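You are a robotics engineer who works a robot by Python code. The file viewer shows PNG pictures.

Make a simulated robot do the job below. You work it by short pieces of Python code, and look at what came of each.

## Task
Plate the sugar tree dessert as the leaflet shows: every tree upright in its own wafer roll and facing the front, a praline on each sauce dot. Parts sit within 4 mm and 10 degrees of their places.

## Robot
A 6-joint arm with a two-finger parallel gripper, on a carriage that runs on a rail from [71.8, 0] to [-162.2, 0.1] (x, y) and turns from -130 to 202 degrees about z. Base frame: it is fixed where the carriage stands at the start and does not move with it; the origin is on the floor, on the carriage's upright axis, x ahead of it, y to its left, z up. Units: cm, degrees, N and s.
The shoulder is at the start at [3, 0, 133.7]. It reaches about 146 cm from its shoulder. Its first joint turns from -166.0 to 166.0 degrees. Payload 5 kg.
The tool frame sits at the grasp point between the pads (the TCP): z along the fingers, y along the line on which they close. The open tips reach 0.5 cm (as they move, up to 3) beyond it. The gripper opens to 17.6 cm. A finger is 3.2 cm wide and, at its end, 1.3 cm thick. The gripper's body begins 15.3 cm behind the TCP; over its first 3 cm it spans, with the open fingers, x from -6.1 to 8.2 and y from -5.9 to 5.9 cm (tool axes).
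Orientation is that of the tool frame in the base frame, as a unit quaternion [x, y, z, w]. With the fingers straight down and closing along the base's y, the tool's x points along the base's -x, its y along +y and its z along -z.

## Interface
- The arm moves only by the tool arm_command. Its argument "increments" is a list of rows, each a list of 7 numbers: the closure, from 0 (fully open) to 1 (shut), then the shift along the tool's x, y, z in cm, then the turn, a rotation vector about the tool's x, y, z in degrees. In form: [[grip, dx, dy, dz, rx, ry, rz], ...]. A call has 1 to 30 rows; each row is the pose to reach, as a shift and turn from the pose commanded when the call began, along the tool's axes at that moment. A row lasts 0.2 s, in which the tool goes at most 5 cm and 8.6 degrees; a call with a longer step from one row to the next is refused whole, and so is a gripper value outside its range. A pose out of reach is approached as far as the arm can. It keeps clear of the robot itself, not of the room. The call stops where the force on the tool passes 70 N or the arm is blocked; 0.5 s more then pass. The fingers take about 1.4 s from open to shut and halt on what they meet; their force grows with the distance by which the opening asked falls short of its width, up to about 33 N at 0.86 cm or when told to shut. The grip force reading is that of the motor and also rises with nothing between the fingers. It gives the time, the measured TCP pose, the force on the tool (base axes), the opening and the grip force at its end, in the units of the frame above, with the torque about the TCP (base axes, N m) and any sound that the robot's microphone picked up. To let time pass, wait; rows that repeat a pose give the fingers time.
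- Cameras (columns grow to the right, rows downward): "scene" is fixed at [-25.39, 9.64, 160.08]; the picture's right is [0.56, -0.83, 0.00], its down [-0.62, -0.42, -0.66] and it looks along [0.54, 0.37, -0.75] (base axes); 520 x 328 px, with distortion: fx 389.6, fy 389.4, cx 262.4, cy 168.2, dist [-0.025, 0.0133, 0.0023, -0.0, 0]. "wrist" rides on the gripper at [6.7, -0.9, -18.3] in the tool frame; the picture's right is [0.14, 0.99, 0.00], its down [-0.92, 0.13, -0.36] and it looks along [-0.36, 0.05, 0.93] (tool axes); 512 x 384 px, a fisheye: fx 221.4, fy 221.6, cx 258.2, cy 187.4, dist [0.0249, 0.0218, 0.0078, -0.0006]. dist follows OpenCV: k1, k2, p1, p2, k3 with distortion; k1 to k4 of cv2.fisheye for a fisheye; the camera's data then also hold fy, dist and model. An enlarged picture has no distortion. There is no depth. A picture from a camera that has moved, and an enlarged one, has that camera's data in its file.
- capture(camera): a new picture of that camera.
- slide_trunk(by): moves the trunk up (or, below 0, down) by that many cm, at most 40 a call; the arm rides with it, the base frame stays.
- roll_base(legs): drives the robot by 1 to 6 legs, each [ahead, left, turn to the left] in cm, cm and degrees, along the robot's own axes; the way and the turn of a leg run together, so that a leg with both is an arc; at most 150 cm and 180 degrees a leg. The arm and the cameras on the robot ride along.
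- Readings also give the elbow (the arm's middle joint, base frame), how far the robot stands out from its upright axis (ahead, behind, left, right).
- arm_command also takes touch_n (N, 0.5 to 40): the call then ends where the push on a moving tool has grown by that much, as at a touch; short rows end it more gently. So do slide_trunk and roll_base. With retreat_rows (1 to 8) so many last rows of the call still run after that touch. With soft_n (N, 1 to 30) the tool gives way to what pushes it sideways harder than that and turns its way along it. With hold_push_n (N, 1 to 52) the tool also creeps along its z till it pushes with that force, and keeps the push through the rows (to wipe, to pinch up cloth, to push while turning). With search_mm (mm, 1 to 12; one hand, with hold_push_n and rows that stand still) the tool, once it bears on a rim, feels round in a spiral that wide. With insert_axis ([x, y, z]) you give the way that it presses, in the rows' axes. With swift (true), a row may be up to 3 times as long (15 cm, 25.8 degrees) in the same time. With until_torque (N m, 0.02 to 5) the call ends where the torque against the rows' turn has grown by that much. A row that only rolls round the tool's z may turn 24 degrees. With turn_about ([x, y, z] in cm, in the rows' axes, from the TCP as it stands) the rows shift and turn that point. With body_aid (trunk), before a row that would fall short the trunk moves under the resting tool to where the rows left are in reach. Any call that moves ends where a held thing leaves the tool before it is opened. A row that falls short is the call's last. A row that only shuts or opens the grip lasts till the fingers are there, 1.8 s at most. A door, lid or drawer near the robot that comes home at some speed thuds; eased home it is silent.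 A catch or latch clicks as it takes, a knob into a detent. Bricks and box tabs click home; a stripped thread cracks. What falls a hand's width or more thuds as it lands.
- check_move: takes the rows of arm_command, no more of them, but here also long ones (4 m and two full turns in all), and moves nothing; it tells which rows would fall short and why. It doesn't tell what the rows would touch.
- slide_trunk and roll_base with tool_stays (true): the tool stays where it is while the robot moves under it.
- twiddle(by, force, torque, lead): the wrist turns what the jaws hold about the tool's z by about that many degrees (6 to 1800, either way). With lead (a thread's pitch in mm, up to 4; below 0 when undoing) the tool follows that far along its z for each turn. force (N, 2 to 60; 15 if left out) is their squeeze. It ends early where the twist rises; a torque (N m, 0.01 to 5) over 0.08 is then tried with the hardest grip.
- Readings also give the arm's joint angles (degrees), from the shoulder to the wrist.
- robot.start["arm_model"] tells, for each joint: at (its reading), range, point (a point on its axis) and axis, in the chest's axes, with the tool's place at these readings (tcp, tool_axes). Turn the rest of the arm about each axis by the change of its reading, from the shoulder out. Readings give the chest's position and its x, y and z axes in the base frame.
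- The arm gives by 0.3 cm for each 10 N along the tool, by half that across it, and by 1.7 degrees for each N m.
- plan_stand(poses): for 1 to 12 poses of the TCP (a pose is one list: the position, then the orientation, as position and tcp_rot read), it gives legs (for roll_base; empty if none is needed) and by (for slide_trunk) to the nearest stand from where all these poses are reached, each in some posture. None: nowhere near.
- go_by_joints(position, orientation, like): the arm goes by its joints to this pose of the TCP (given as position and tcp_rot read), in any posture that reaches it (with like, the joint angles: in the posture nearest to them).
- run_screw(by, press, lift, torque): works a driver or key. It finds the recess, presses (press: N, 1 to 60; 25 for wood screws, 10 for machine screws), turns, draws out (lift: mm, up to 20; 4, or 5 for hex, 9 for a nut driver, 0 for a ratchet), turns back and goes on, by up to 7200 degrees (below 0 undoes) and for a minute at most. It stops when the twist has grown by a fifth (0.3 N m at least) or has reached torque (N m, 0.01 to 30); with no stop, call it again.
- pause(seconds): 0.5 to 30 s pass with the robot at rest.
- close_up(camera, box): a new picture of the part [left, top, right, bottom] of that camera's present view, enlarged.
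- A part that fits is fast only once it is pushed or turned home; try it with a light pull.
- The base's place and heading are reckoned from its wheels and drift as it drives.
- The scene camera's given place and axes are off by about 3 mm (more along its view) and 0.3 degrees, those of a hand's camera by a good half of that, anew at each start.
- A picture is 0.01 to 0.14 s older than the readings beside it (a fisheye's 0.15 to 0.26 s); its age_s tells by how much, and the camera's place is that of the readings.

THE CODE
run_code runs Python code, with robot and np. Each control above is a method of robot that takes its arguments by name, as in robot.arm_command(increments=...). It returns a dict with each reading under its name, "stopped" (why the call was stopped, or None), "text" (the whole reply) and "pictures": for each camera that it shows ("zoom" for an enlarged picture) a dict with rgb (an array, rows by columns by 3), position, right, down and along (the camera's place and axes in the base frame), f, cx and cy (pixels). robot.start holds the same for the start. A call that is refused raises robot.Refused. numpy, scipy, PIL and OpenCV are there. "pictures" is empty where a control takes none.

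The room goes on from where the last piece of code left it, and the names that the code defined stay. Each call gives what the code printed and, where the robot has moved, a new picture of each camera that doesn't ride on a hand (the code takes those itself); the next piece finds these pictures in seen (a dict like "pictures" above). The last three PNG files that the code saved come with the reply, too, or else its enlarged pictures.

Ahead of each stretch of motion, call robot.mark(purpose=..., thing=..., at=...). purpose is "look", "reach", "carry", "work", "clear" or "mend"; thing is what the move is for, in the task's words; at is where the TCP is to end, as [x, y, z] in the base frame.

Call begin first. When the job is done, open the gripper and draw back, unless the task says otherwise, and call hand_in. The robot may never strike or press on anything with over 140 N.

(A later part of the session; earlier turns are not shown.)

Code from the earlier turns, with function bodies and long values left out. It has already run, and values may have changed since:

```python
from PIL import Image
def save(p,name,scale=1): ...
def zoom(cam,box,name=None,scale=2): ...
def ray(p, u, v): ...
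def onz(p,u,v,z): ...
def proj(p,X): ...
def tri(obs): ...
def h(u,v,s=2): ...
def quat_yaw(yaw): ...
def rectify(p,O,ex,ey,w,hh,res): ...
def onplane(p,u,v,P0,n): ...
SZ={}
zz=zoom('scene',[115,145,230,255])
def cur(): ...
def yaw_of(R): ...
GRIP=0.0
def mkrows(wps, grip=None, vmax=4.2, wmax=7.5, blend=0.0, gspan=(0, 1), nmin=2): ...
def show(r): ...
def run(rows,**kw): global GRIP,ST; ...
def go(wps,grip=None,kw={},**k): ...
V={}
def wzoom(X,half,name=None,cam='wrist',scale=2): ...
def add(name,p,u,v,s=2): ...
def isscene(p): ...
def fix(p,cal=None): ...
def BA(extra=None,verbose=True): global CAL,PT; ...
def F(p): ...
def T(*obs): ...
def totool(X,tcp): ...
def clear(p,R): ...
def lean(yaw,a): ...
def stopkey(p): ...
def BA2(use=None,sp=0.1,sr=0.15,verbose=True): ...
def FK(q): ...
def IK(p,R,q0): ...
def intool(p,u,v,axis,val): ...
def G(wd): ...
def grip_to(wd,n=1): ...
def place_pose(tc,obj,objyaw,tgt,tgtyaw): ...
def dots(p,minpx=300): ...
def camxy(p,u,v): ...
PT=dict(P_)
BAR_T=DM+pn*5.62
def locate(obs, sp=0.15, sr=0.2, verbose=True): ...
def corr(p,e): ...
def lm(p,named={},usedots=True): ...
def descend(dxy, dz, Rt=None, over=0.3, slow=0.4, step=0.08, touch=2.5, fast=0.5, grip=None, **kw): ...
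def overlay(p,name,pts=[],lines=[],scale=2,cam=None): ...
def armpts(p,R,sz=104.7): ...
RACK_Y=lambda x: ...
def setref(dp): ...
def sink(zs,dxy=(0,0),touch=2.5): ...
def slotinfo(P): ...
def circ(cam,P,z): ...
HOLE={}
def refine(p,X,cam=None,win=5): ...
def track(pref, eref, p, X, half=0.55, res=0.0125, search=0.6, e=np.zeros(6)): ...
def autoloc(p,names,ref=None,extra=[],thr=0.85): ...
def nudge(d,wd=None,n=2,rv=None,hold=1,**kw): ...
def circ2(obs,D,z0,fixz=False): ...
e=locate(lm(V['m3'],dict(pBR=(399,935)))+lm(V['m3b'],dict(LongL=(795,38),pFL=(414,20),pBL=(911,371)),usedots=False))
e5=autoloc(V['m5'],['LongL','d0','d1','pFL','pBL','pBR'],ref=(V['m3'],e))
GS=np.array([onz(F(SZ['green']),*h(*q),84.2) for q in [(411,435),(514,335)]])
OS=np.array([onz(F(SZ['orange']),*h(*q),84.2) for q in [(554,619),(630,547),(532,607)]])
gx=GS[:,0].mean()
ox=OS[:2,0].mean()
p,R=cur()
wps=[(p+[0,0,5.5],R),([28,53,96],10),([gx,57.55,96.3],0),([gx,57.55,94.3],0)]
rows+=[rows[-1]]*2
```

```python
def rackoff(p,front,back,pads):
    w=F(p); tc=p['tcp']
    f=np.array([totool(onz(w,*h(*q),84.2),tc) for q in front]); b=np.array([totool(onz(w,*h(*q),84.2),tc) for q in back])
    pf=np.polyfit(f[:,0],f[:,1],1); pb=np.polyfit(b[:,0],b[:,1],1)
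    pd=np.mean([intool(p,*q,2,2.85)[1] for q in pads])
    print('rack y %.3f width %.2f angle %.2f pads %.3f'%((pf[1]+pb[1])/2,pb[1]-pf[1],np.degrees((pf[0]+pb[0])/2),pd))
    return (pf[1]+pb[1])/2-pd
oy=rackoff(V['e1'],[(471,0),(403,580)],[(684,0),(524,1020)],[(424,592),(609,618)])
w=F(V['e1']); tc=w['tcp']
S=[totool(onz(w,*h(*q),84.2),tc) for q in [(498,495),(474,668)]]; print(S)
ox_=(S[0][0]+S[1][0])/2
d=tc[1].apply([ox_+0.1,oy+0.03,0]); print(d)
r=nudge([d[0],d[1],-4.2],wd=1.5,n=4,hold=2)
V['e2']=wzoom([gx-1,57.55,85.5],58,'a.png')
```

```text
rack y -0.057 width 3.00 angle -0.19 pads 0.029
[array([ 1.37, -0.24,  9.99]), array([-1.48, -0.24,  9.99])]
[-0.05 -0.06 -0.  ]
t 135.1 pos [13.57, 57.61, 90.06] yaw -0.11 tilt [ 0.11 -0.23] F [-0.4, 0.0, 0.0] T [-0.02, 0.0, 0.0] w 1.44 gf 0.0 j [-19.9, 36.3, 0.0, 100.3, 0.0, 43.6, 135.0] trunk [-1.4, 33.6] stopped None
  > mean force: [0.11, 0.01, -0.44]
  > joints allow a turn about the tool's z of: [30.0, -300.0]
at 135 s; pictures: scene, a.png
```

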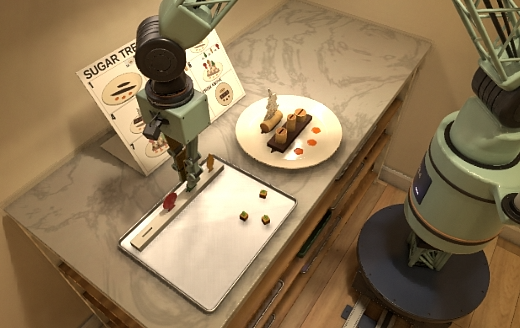

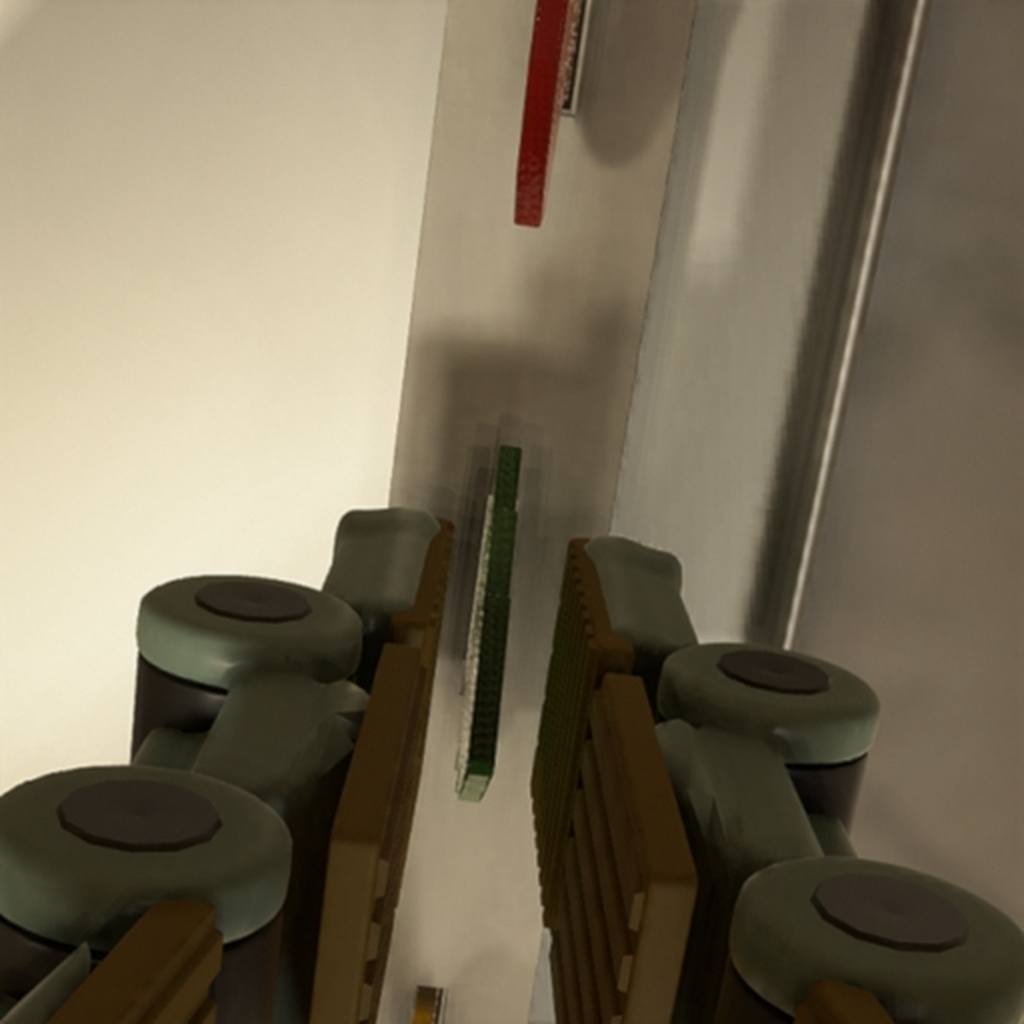

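```python
oy=rackoff(V['e2'],[(447,0),(388,505)],[(695,0),(610,533)],[(454,526),(569,543)])
w=F(V['e2']); tc=w['tcp']
S=[totool(onz(w,*h(*q),84.2),tc) for q in [(489,494),(461,695)]]; print(S)
if abs(oy+0.03)<0.1:
    r=grip_to(0.07,2)
    V['e3']=wzoom([gx-1,57.55,85.5],58,'a.png')
    V['e3_s']=wzoom([gx,57.55,86],28,'b.png',cam='scene')
```

```text
rack y -0.078 width 3.01 angle -0.32 pads -0.008
[array([ 1.13, -0.27,  5.86]), array([-1.76, -0.26,  5.86])]
t 135.9 pos [13.57, 57.6, 90.06] yaw -0.11 tilt [ 0.11 -0.23] F [0.4, -0.9, 0.5] T [-0.01, 0.01, 0.0] w 0.24 gf 26.7 j [-19.9, 36.3, 0.0, 100.4, 0.0, 43.6, 135.0] trunk [-1.4, 33.6] stopped None
  > mean force: [-0.31, 0.27, -0.14]
  > joints allow a turn about the tool's z of: [30.0, -300.0]
at 136 s; pictures: scene, a.png, b.png
```

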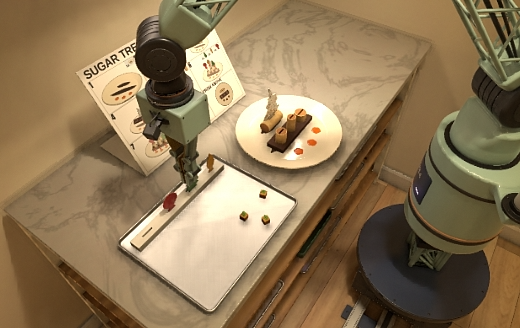

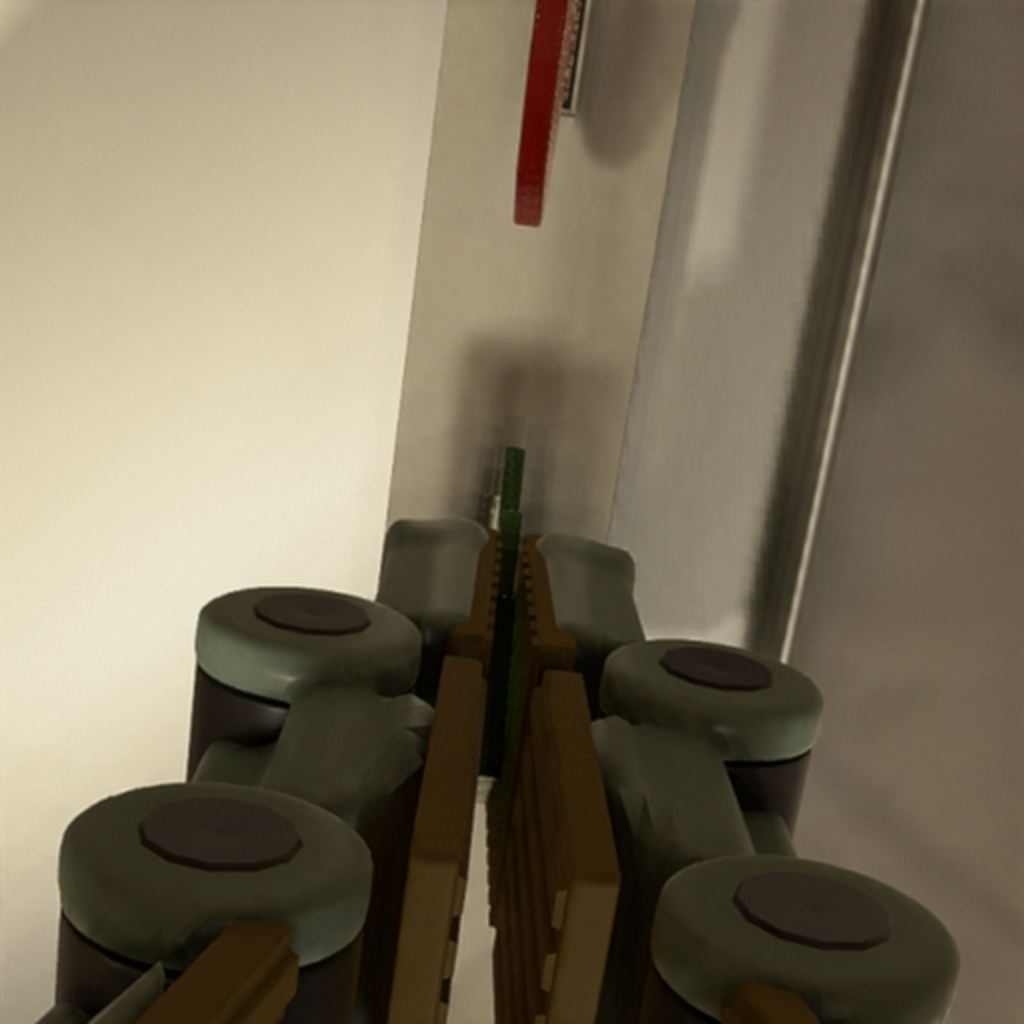

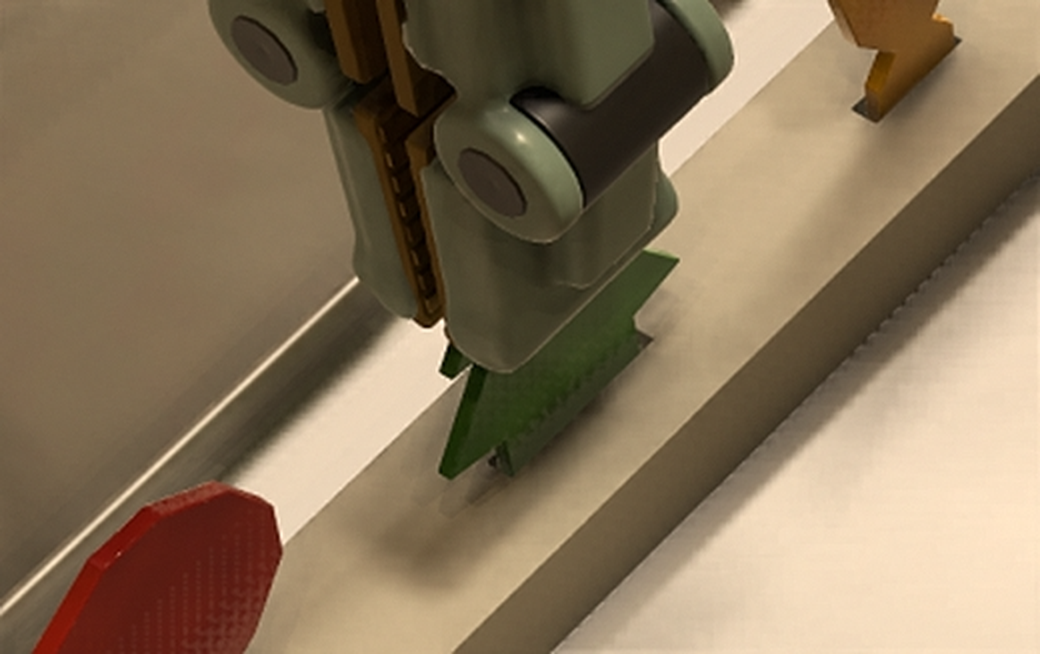

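```python
s=F(SZ['rolls']); SLOT={}; SLC={}
for k,z,P in [('fat',86.95,[(654,186),(673,194),(756,107),(736,99)]),('thin',89.15,[(521,247),(541,255),(598,194),(579,186)]),('med',87.98,[(347,492),(367,501),(440,420),(419,411)])]:
    SLC[k]=np.array([onz(s,*h(*q),z) for q in P]); SLOT[k]=slotinfo(SLC[k]); print(k,SLOT[k])
def carry_tree(key,tabx,worldxy,thing,via,hover=1.1,zc=98.0):
    p,R=cur()
    setref(np.r_[np.array(worldxy)-p[:2],0]); p,R=cur()
    tab=p+R.apply([tabx,0,0]); tab[2]=82.75
    Pp,Rp=place_pose((p,R),tab,yaw_of(R),SLOT[key][0],SLOT[key][1]); hov=Pp+[0,0,hover]
    wps=[(p+[0,0,5.0],R)]+[(v,Rp) for v in via]+[(np.r_[hov[:2],max(zc,hov[2]+2.5)],Rp),(hov,Rp)]
    rows=[[GRIP]+[float(x) for x in R.inv().apply([0,0,z])]+[0,0,0] for z in (0.4,1.1,2.0)]
    rows+=[x for x in mkrows(wps,blend=2.0,vmax=3.6) if np.linalg.norm(x[1:4])>2.8]; rows+=[rows[-1]]*2
    print(hov,len(rows),robot.check_move(increments=rows)['text'])
    robot.mark(purpose='carry',thing=thing,at=[float(x) for x in Pp-[0,0,1.4]])
    return run(rows)
r=carry_tree('fat',-0.31,[gx-0.31,57.62],'green sugar tree',[[17,52,97.3],[33,48.8,98.3]],zc=98.3)
V['e4']=wzoom([46,47.5,84.5],95,'a.png')
V['e4b']=wzoom(SLOT['fat'][0]+[-1,0,0.5],28,'b.png')
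V['e4_s']=wzoom(SLOT['fat'][0]+[0,0,1.5],18,'c.png',cam='scene')
```

```text
fat (array([50.73, 48.8 , 86.95]), np.float64(0.016901860079256953), np.float64(2.8305867156238165))
thin (array([45.4 , 48.67, 89.15]), np.float64(0.46839566184889014), np.float64(1.87026945243624))
med (array([40.02, 48.5 , 87.98]), np.float64(1.5422677757622896), np.float64(2.318607309117856))
[50.42 48.8  95.36] 20 every row is in reach
t 140.0 pos [50.5, 48.63, 95.03] yaw -0.11 tilt [ 0.11 -0.11] F [0.2, 0.1, -0.2] T [0.03, 0.01, 0.03] w 0.24 gf 27.3 j [3.7, 15.1, 0.0, 133.8, -0.3, 31.4, 111.6] trunk [-1.4, 33.6] stopped None
  > mean force: [-0.39, 0.47, -0.39]
  > joints allow a turn about the tool's z of: [60.0, -280.0]
at 140 s; pictures: scene, a.png, b.png, c.png
```

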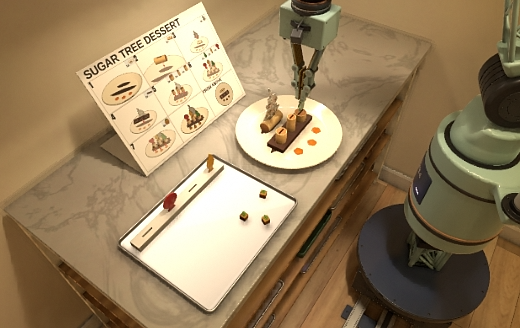

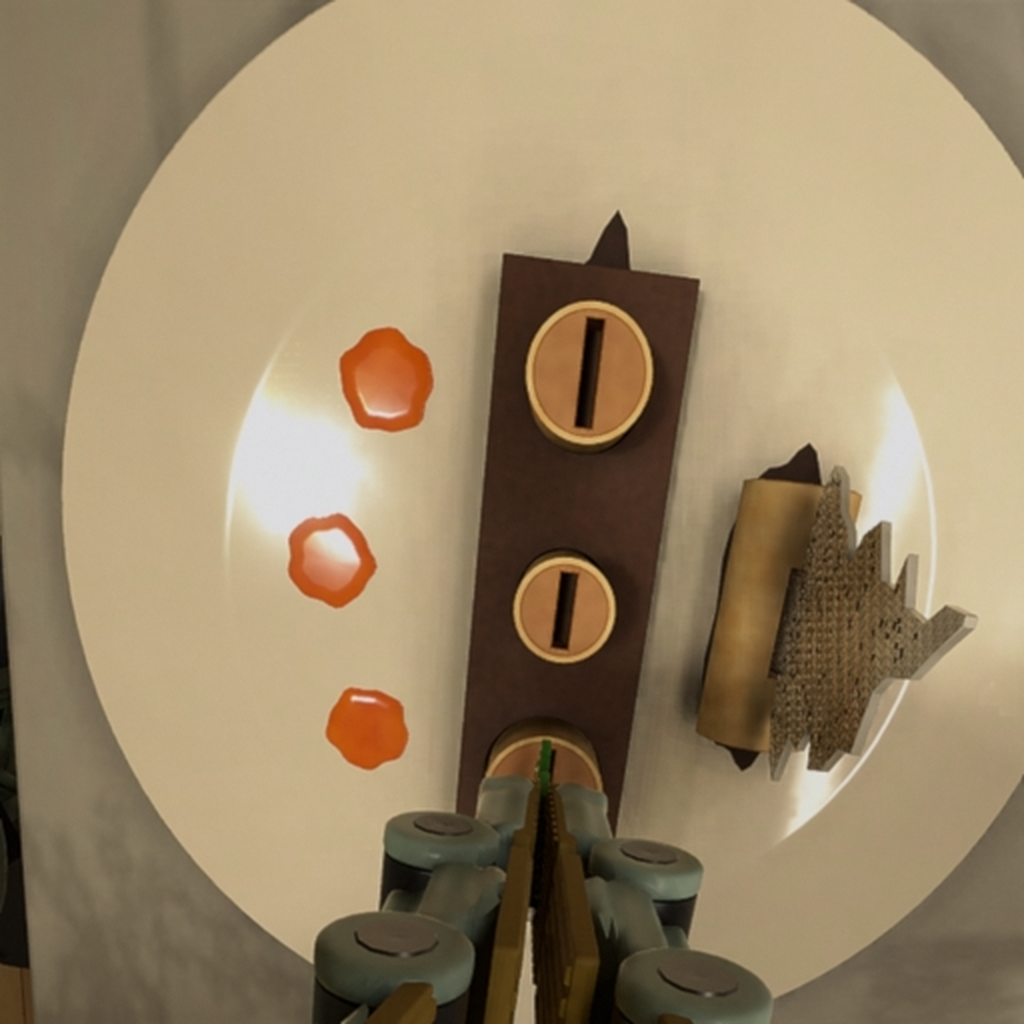

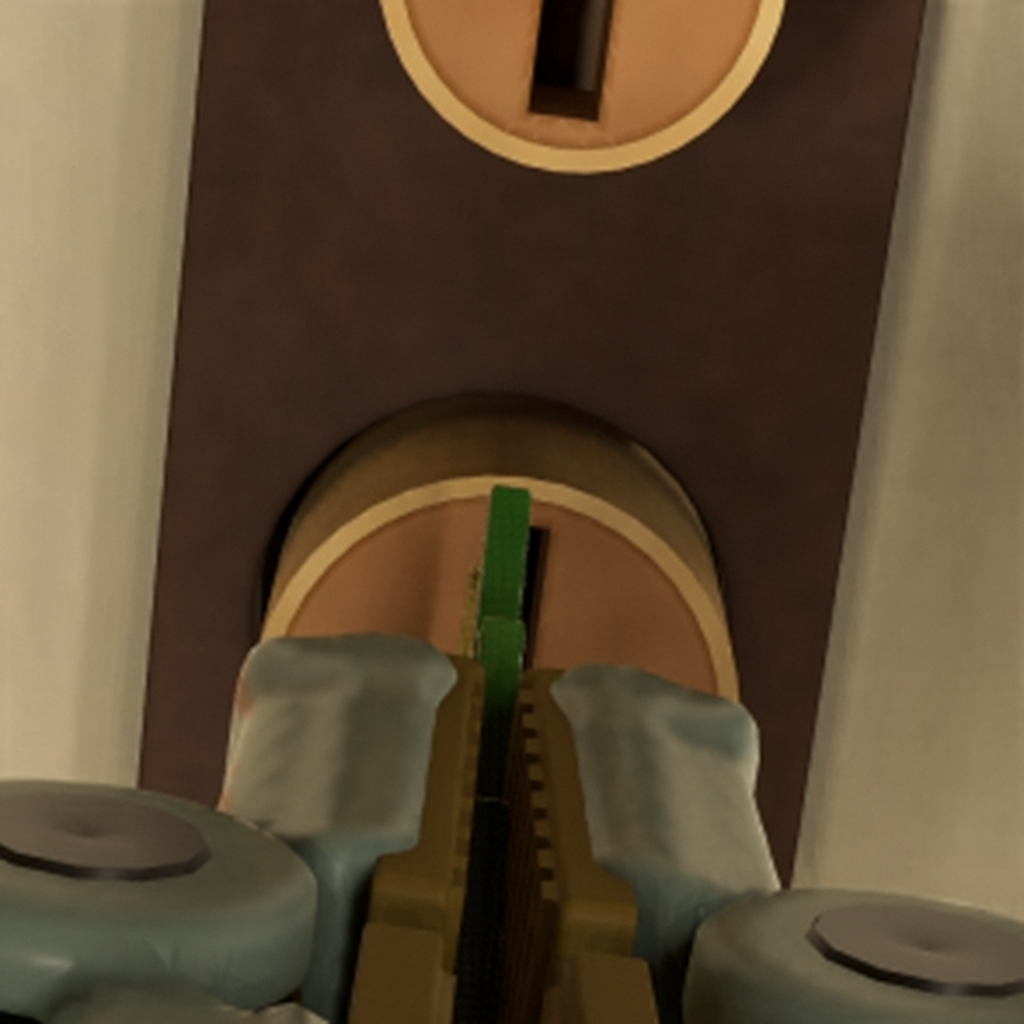

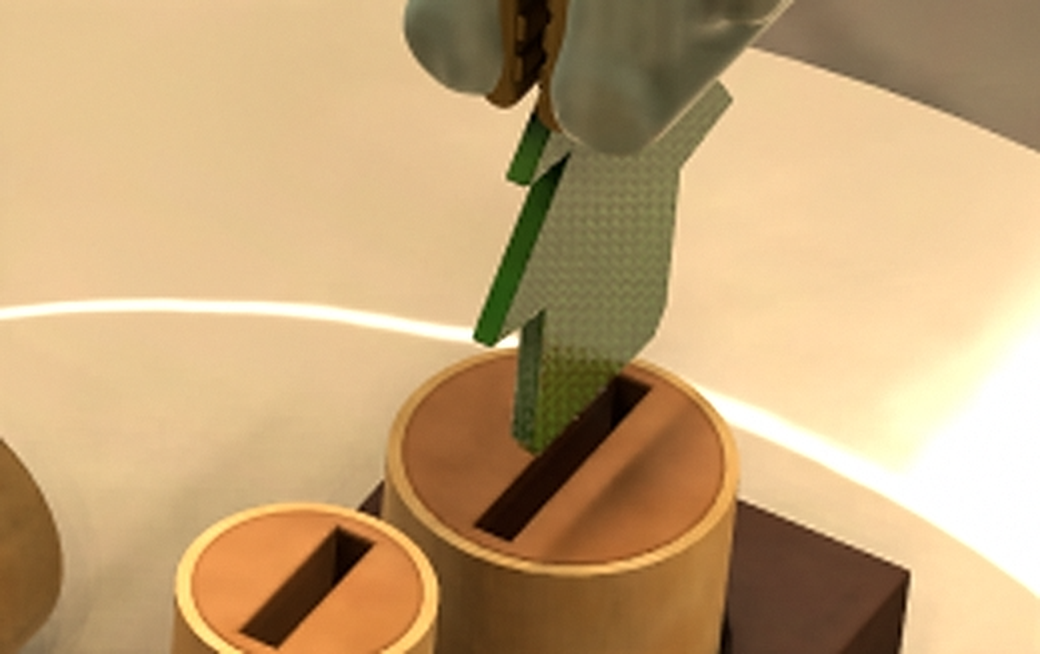

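```python
o=lm(V['e4'],dict(LongL=(618,210),ShortL=(809,443),pFL=(504,253),pBL=(700,279)),usedots=False)
o+=[(PT[k],V['e4'],*track(V['t3'],np.array([-0.03,-0.08,-0.11,0.11,0.07,-0.22]),V['e4'],PT[k],half=1.35)[0]) for k in ('d0','d1','d2')]
eE=locate(o)
w=corr(V['e4b'],eE); wa=corr(V['e4'],eE); s=F(V['e4_s']); sr=F(SZ['rolls'])
print('fat BL',tri([(w,*h(551,528)),(s,*h(474,526))]),SLC['fat'][0])
print('thin FR',tri([(w,*h(527,113)),(s,*h(376,543))]),'BR',tri([(w,*h(600,121)),(s,*h(338,526))]),SLC['thin'])
print('med',[tri([(wa,*h(*a)),(sr,*h(*b))]) for a,b in [((605,319),(347,492)),((586,317),(367,501)),((574,427),(440,420)),((593,429),(419,411))]])
A=tri([(w,*h(493,486)),(s,*h(493,346))]); B=tri([(w,*h(531,490)),(s,*h(473,338))]); print('wing',A,B)
print('tab',tri([(w,*h(472,568)),(s,*h(538,452))]))
yb=A[0][1]
Image.fromarray(rectify(s,np.array([47,yb,86.0]),np.array([1.,0,0]),np.array([0,0,1.]),7.5,6,0.0075)).save('c.png')
print([onplane(s,*h(*q),[0,yb,0],[0,1,0]) for q in [(543,312),(537,425),(538,455),(666,300),(655,335)]])
```

```text
locate [-0.24 -0.13  0.01 -0.   -0.04 -0.02] res mm [0.27 0.08 0.37 0.42 0.22 0.07 0.03]
fat BL (array([49.39, 49.06, 86.85]), [0.009, 0.009]) [49.31 48.99 86.95]
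thin FR (array([46.32, 48.46, 89.14]), [0.01, 0.01]) BR (array([46.31, 48.9 , 89.14]), [0.005, 0.005]) [[44.45 48.85 89.15]
 [44.47 48.47 89.15]
 [46.34 48.49 89.15]
 [46.33 48.86 89.15]]
med [(array([38.86, 48.67, 87.97]), [0.007, 0.007]), (array([38.87, 48.25, 87.98]), [0.023, 0.023]), (array([41.2 , 48.31, 87.97]), [0.017, 0.017]), (array([41.19, 48.75, 87.95]), [0.01, 0.01])]
wing (array([48.45, 48.53, 90.06]), [0.004, 0.004]) (array([48.45, 48.76, 90.05]), [0.01, 0.01])
tab (array([49.49, 48.5 , 88.01]), [0.03, 0.03])
[array([49.43, 48.53, 89.81]), array([49.53, 48.53, 88.31]), array([49.62, 48.53, 87.87]), array([52.03, 48.53, 88.17]), array([51.88, 48.53, 87.83])]
at 140 s; pictures: c.png
```

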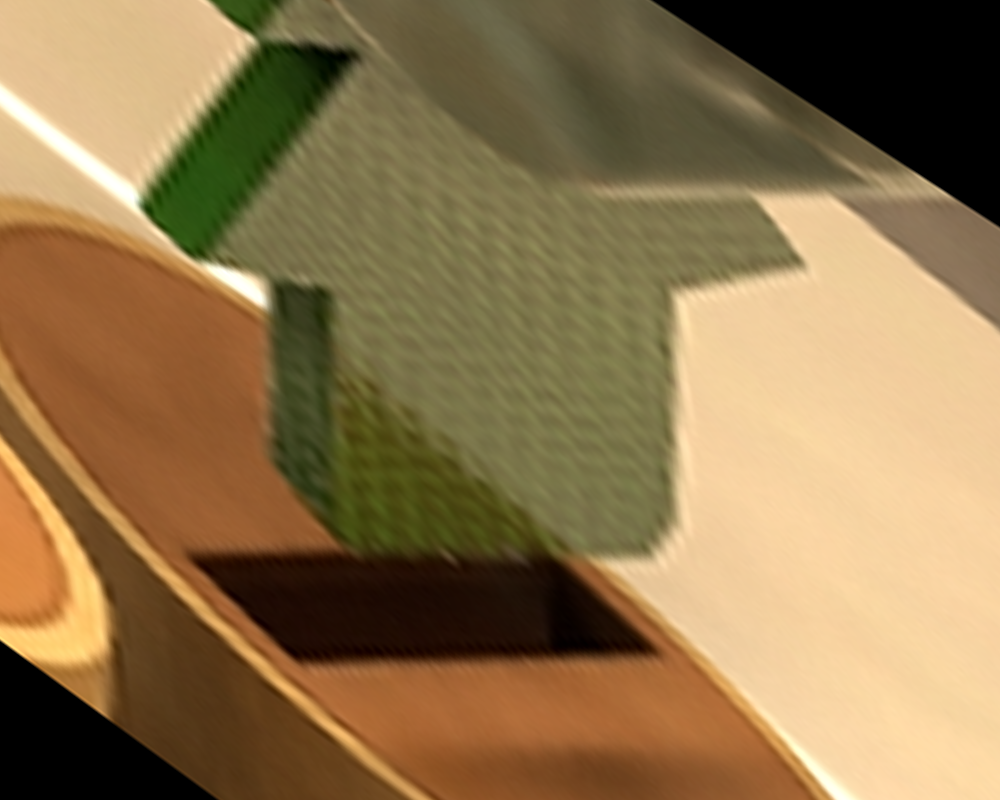

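```python
SLC['fat']=np.array([onz(sr,*h(*q),86.85) for q in [(654,186),(673,194),(756,107),(736,99)]]); SLOT['fat']=slotinfo(SLC['fat']); print(SLOT['fat'])
r=nudge([0.03,0.17,-0.7],n=2,hold=2)
V['e5']=wzoom([46,47.5,84.5],95)
V['e5b']=wzoom(SLOT['fat'][0]+[-1,0,0.5],28,'a.png')
V['e5_s']=wzoom(SLOT['fat'][0]+[0,0,1.2],18,'b.png',cam='scene')
e5=autoloc(V['e5'],['LongL','ShortL','d0','d1','d2','pFL','pBL'],ref=(V['e4'],eE))
def carried(X,p_old,e_old,p_new,e_new):
    a=corr(p_old,e_old); b=corr(p_new,e_new)
    Ma=np.stack([a['right'],a['down'],a['along']],1); Mb=np.stack([b['right'],b['down'],b['along']],1)
    return b['position']+Mb@np.linalg.solve(Ma,np.array(X)-a['position'])
TAB=np.array([50.78,48.645,87.84])
print('tab now',carried(TAB,V['e4'],eE,V['e5'],e5))
```

```text
(array([50.83, 48.86, 86.85]), np.float64(0.016901860079356106), np.float64(2.8344536159414715))
t 141.0 pos [50.62, 48.98, 94.27] yaw -0.11 tilt [ 0.11 -0.23] F [0.0, -0.3, -0.4] T [0.0, -0.02, 0.02] w 0.24 gf 26.8 j [4.0, 15.8, 0.0, 133.9, -0.2, 30.5, 111.3] trunk [-1.4, 33.6] stopped None
  > mean force: [0.32, -0.06, -0.33]
  > joints allow a turn about the tool's z of: [60.0, -280.0]
locate [-0.04 -0.06  0.08 -0.01  0.03  0.02] res mm [0.08 0.12 0.06 0.05 0.02 0.   0.05]
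tab now [50.87 48.86 87.23]
at 141 s; pictures: scene, a.png, b.png
```

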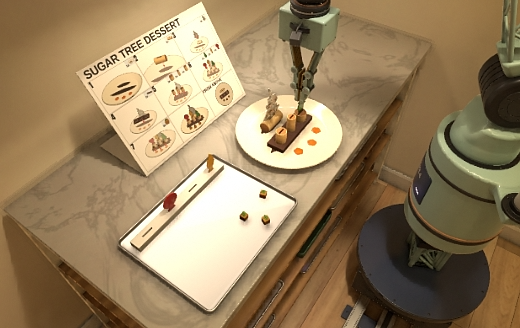

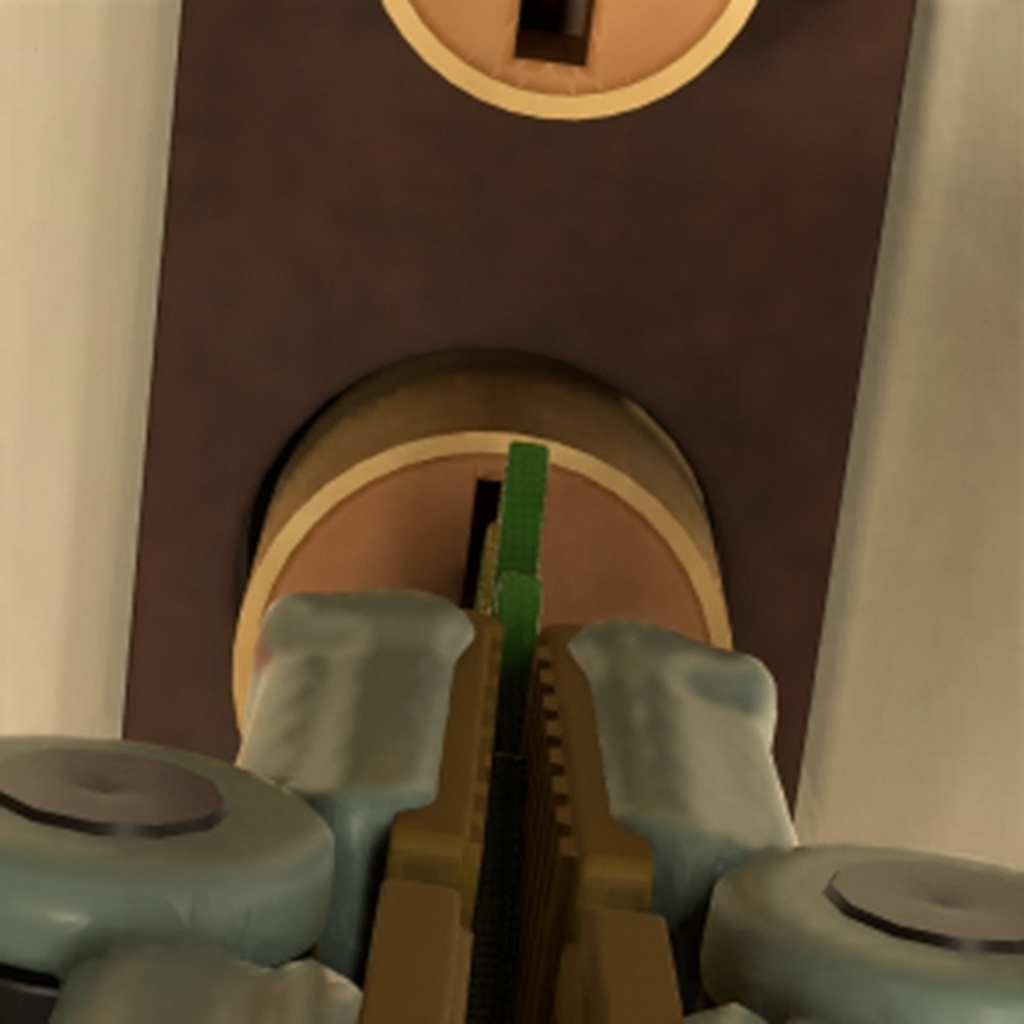

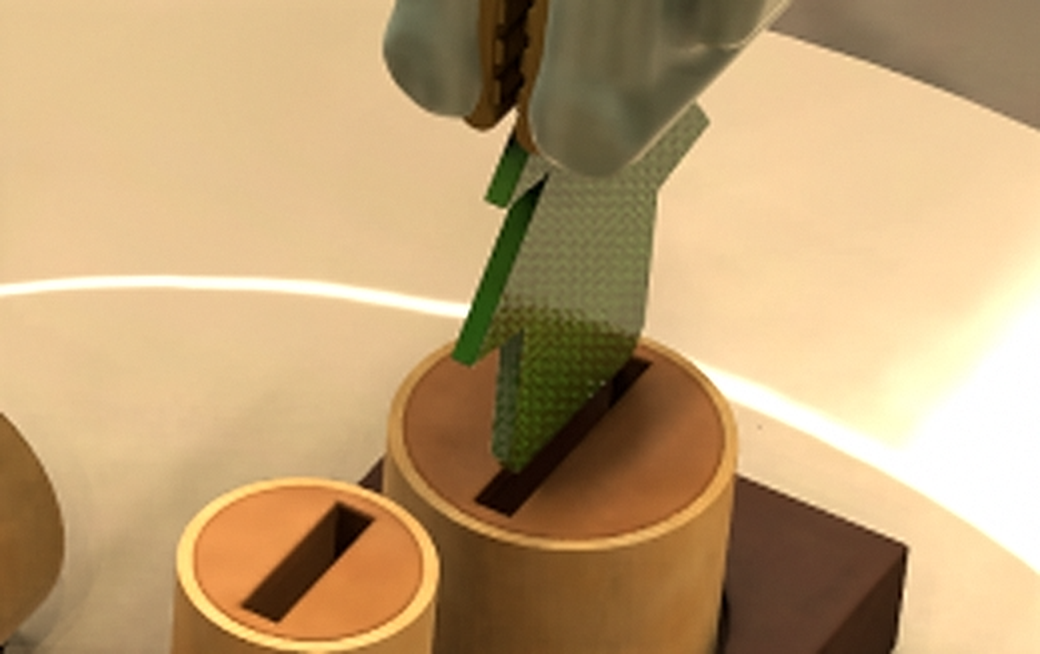

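```python
r=sink([0.15,0.3,0.45,0.65,0.9,1.15,1.4,1.55]+list(np.arange(1.65,2.45,0.08)),touch=3)
V['e6']=wzoom([46,47.5,84.5],95)
V['e6b']=wzoom(SLOT['fat'][0]+[-1,0,0.5],28,'a.png')
V['e6_s']=wzoom(SLOT['fat'][0]+[0,0,1.2],18,'b.png',cam='scene')
e6=autoloc(V['e6'],['LongL','ShortL','d0','d1','d2','pFL','pBL'],ref=(V['e4'],eE))
print('tab now',carried(TAB,V['e4'],eE,V['e6'],e6))
```

```text
t 144.4 pos [50.53, 49.06, 92.37] yaw -0.11 tilt [ 0.11 -0.23] F [-0.9, -0.5, -0.3] T [-0.01, -0.01, 0.0] w 0.24 gf 27.0 j [3.9, 17.5, 0.0, 134.8, -0.2, 28.0, 111.4] trunk [-1.4, 33.6] stopped stopped in row 15: the force on the tool changed by as much as was asked; the commanded pose now lies on the row's line, as far along as the tool got
  > joints allow a turn about the tool's z of: [60.0, -280.0]
  > stopped in row 15: the force on the tool changed by as much as was asked; the commanded pose now lies on the row's line, as far along as the tool got
went down 1.8999999999999915
locate [-0.   -0.08  0.09  0.01  0.01  0.02] res mm [0.04 0.06 0.06 0.   0.07 0.07 0.07]
tab now [50.76 48.87 85.32]
at 144 s; pictures: scene, a.png, b.png
```

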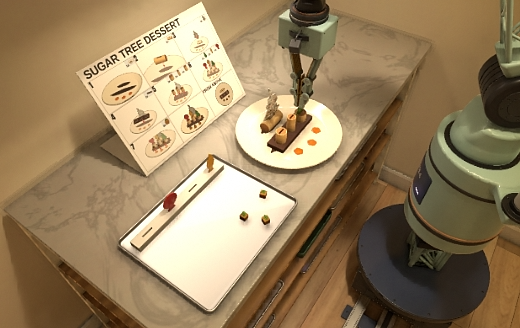

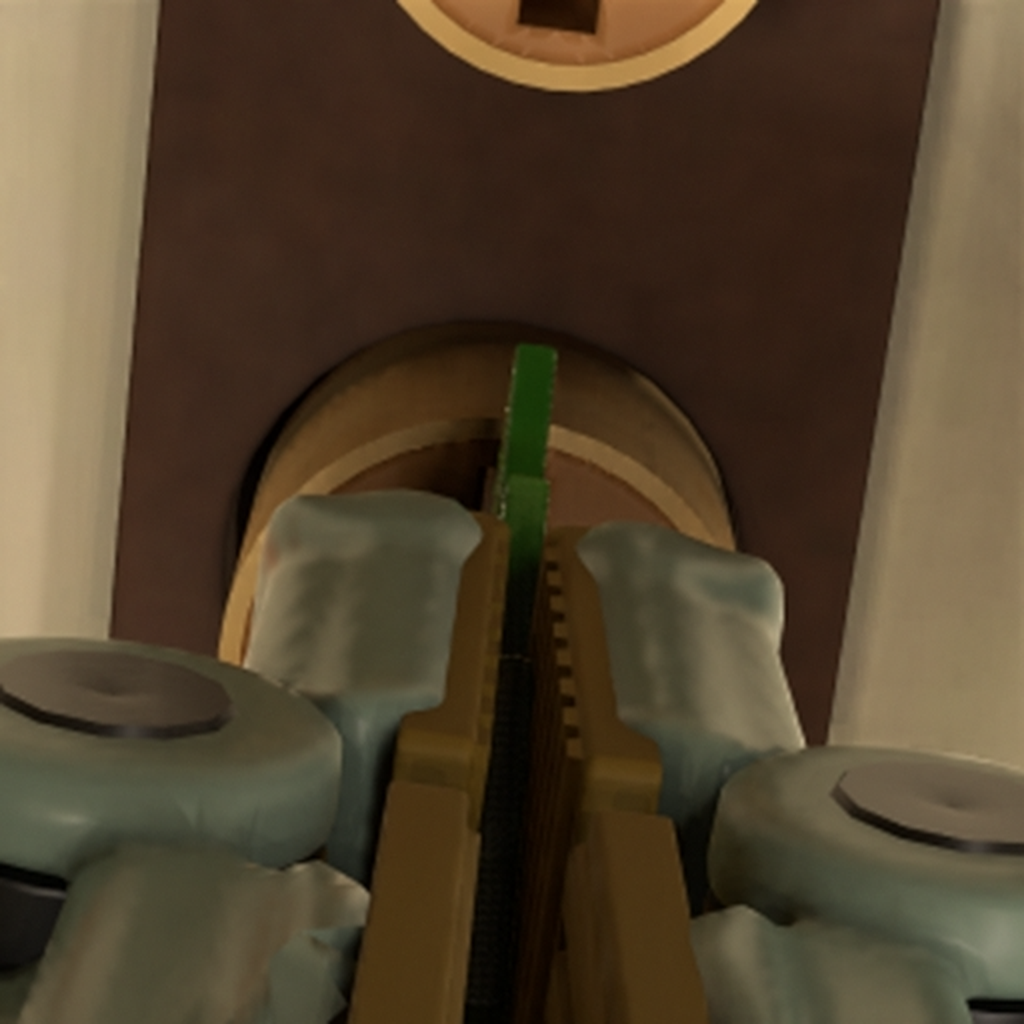

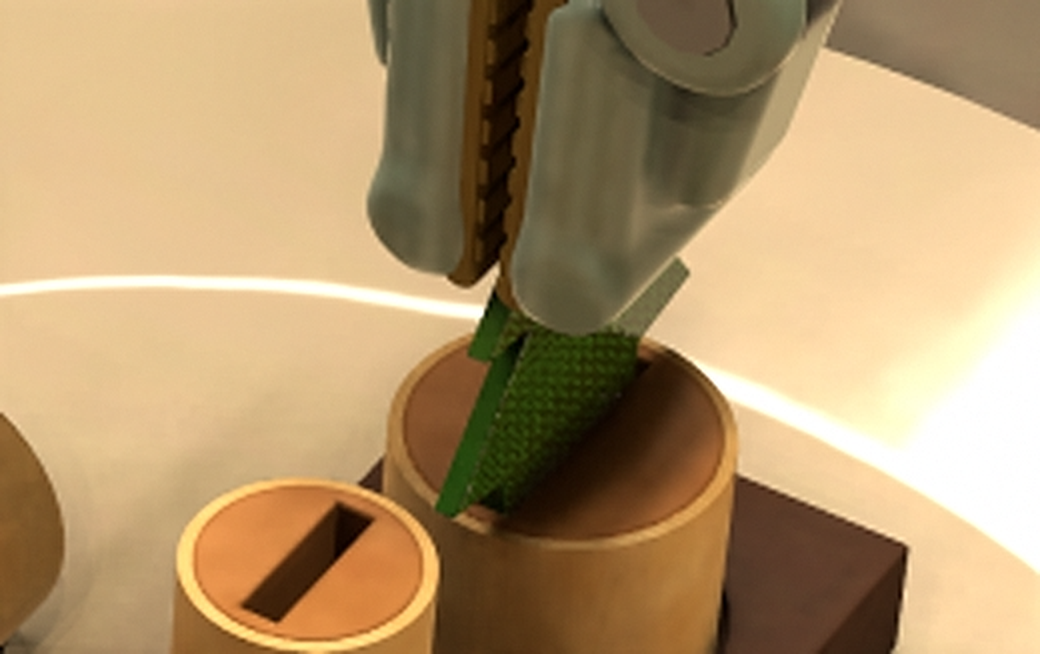

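```python
robot.mark(purpose='clear',thing='green sugar tree',at=[50.5,48.9,98])
r=run([[G(wd),0,0,0,0,0,0] for wd in (0.45,1.0,2.2)])
p,R=cur()
wps=[(p+[0,0,6.6],R),([35,49,98.3],0),([ox,57.6,97],0),([ox,57.6,94.3],0)]
rows=mkrows(wps,blend=2.0,vmax=4.0); rows+=[rows[-1]]*2; print(len(rows),robot.check_move(increments=rows)['text'])
robot.mark(purpose='reach',thing='orange sugar tree',at=[float(ox),57.6,90.0])
r=run(rows)
V['o1']=wzoom([ox-1,57.55,86],58,'a.png')
SZ['green_placed']=wzoom(BAR_T+[2,2,5.5],36,'b.png',cam='scene')
```

```text
t 145.7 pos [50.58, 49.08, 92.37] yaw -0.11 tilt [ 0.11 -0.23] F [-0.4, -0.3, -0.2] T [0.0, -0.01, -0.01] w 2.25 gf 0.0 j [3.9, 17.5, 0.0, 134.8, -0.2, 28.0, 111.3] trunk [-1.4, 33.6] stopped None
  > mean force: [0.09, -0.07, -0.17]
  > joints allow a turn about the tool's z of: [60.0, -280.0]
15 every row is in reach
t 148.8 pos [20.94, 57.39, 94.44] yaw 0.23 tilt [0.11 0.23] F [0.0, 0.4, 0.7] T [0.02, 0.02, 0.01] w 2.25 gf 0.0 j [-16.0, 30.1, 0.0, 106.1, -0.2, 43.7, 130.9] trunk [-1.4, 33.6] stopped None
  > mean force: [0.03, -0.29, -1.09]
  > joints allow a turn about the tool's z of: [40.0, -300.0]
at 149 s; pictures: scene, a.png, b.png
```

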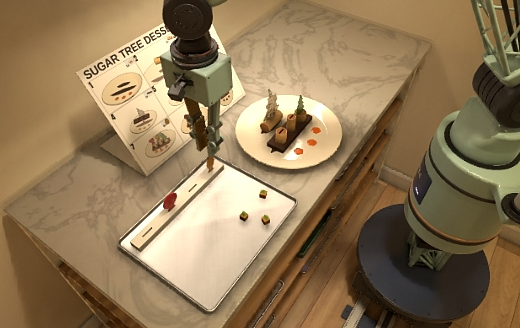

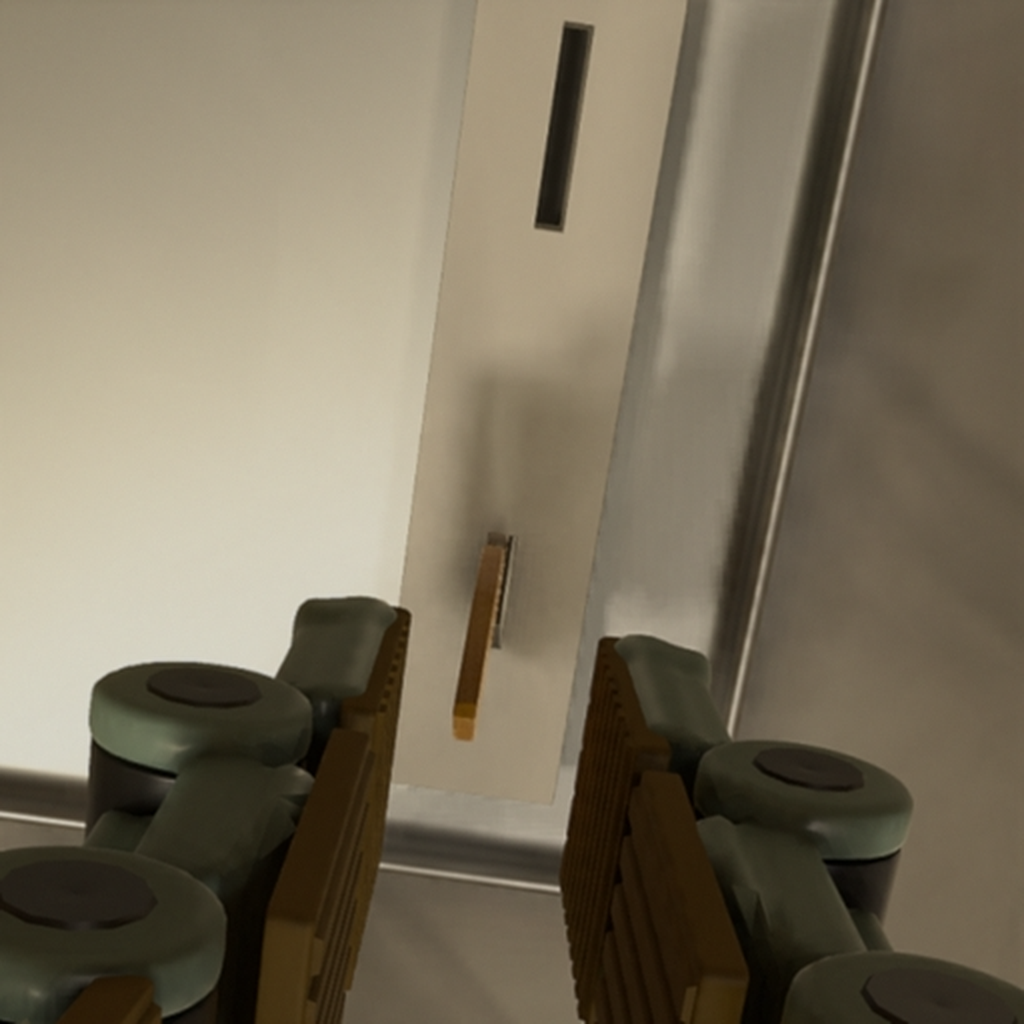

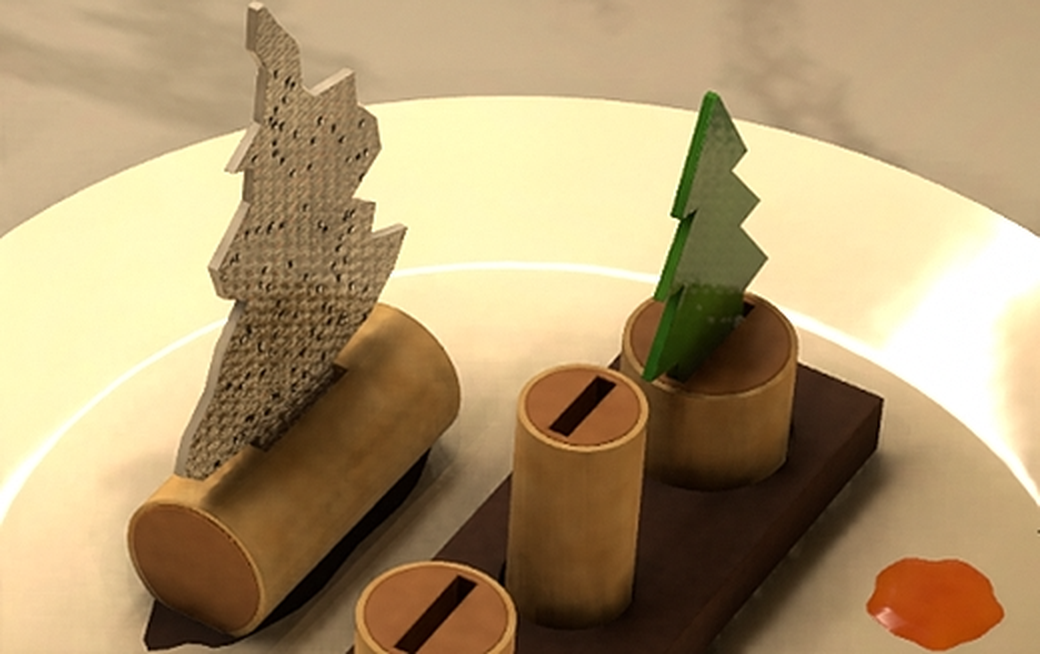

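```python
w=F(V['o1']); tc=w['tcp']
S=np.array([totool(onz(w,*h(*q),84.2),tc) for q in [(489,532),(518,535),(501,648),(564,21),(595,25),(534,229),(563,232)]]); print(S)
pd=np.mean([intool(V['o1'],*q,2,2.85)[1] for q in [(411,613),(600,640)]]); print(pd)
oy=(S[0,1]+S[1,1])/2-pd; ox_=(S[1,0]+S[2,0])/2
d=tc[1].apply([ox_-0.15,oy,0]); print(d)
r=nudge([d[0],d[1],-4.35],wd=1.6,n=4,hold=2)
V['o2']=wzoom([ox-1,57.55,85.5],58,'a.png')
```

```text
[[ 1.07 -0.07 10.24]
 [ 1.09  0.4  10.24]
 [-0.79  0.39 10.24]
 [ 8.6  -0.01 10.22]
 [ 8.61  0.44 10.22]
 [ 5.71 -0.02 10.23]
 [ 5.73  0.42 10.23]]
0.12339329162351986
[0.   0.04 0.  ]
t 150.5 pos [20.76, 57.28, 90.12] yaw 0.23 tilt [-0.12  0.57] F [-0.6, 0.5, -0.6] T [0.02, -0.01, 0.0] w 1.58 gf 0.1 j [-16.1, 32.7, 0.0, 108.0, -0.3, 38.9, 131.0] trunk [-1.4, 33.6] stopped None
  > mean force: [-0.33, -0.23, -0.44]
  > joints allow a turn about the tool's z of: [40.0, -300.0]
at 151 s; pictures: scene, a.png
```

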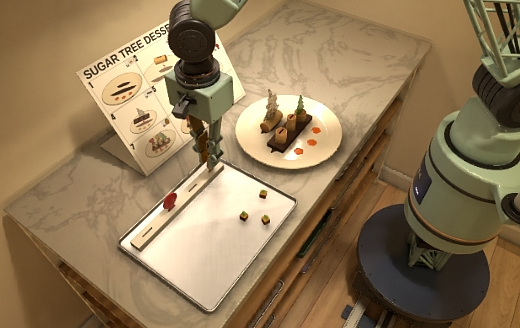

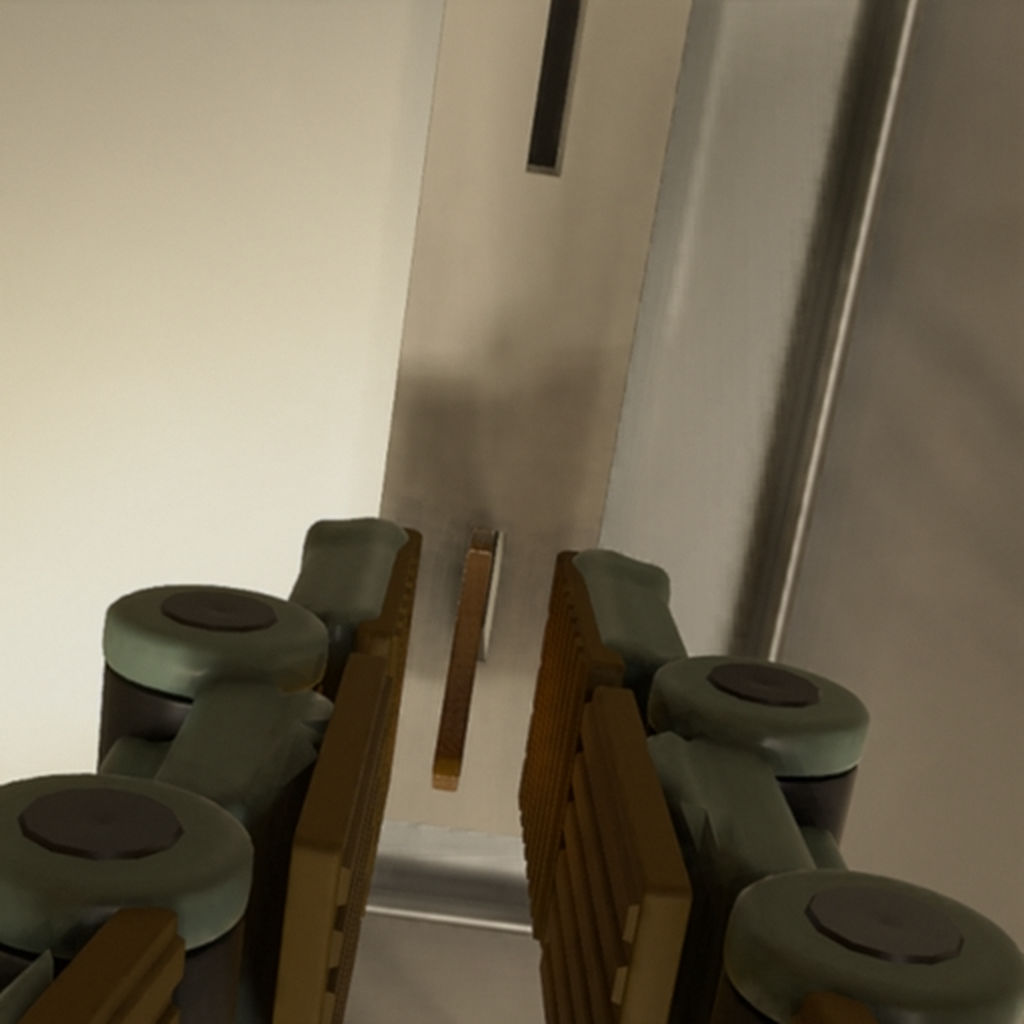

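```python
w=F(V['o2']); tc=w['tcp']
S=np.array([totool(onz(w,*h(*q),84.2),tc) for q in [(472,527),(507,531),(487,661),(526,172),(560,176)]]); print(S)
pd=np.mean([intool(V['o2'],*q,2,2.85)[1] for q in [(422,535),(558,555)]]); print(pd)
oy=(S[0,1]+S[1,1])/2-pd; otab=(S[1,0]+S[2,0])/2; print(oy,otab)
if abs(oy)<0.1:
    r=grip_to(0.07,2)
    V['o3']=wzoom([ox-1,57.55,85.5],58,'a.png')
    V['o3_s']=wzoom([ox,57.55,86],28,'b.png',cam='scene')
```

```text
[[ 0.86 -0.13  5.92]
 [ 0.87  0.35  5.93]
 [-1.    0.34  5.92]
 [ 5.5  -0.08  5.93]
 [ 5.51  0.35  5.93]]
0.03993982222639092
0.07059517619051178 -0.06383860728953472
t 151.5 pos [20.77, 57.28, 90.12] yaw 0.23 tilt [-0.12  0.57] F [-0.1, 0.2, 0.2] T [0.0, 0.0, -0.01] w 0.24 gf 26.9 j [-16.1, 32.7, 0.0, 108.0, -0.3, 38.9, 131.0] trunk [-1.4, 33.6] stopped None
  > mean force: [0.17, -0.24, 0.09]
  > joints allow a turn about the tool's z of: [40.0, -300.0]
at 152 s; pictures: scene, a.png, b.png
```

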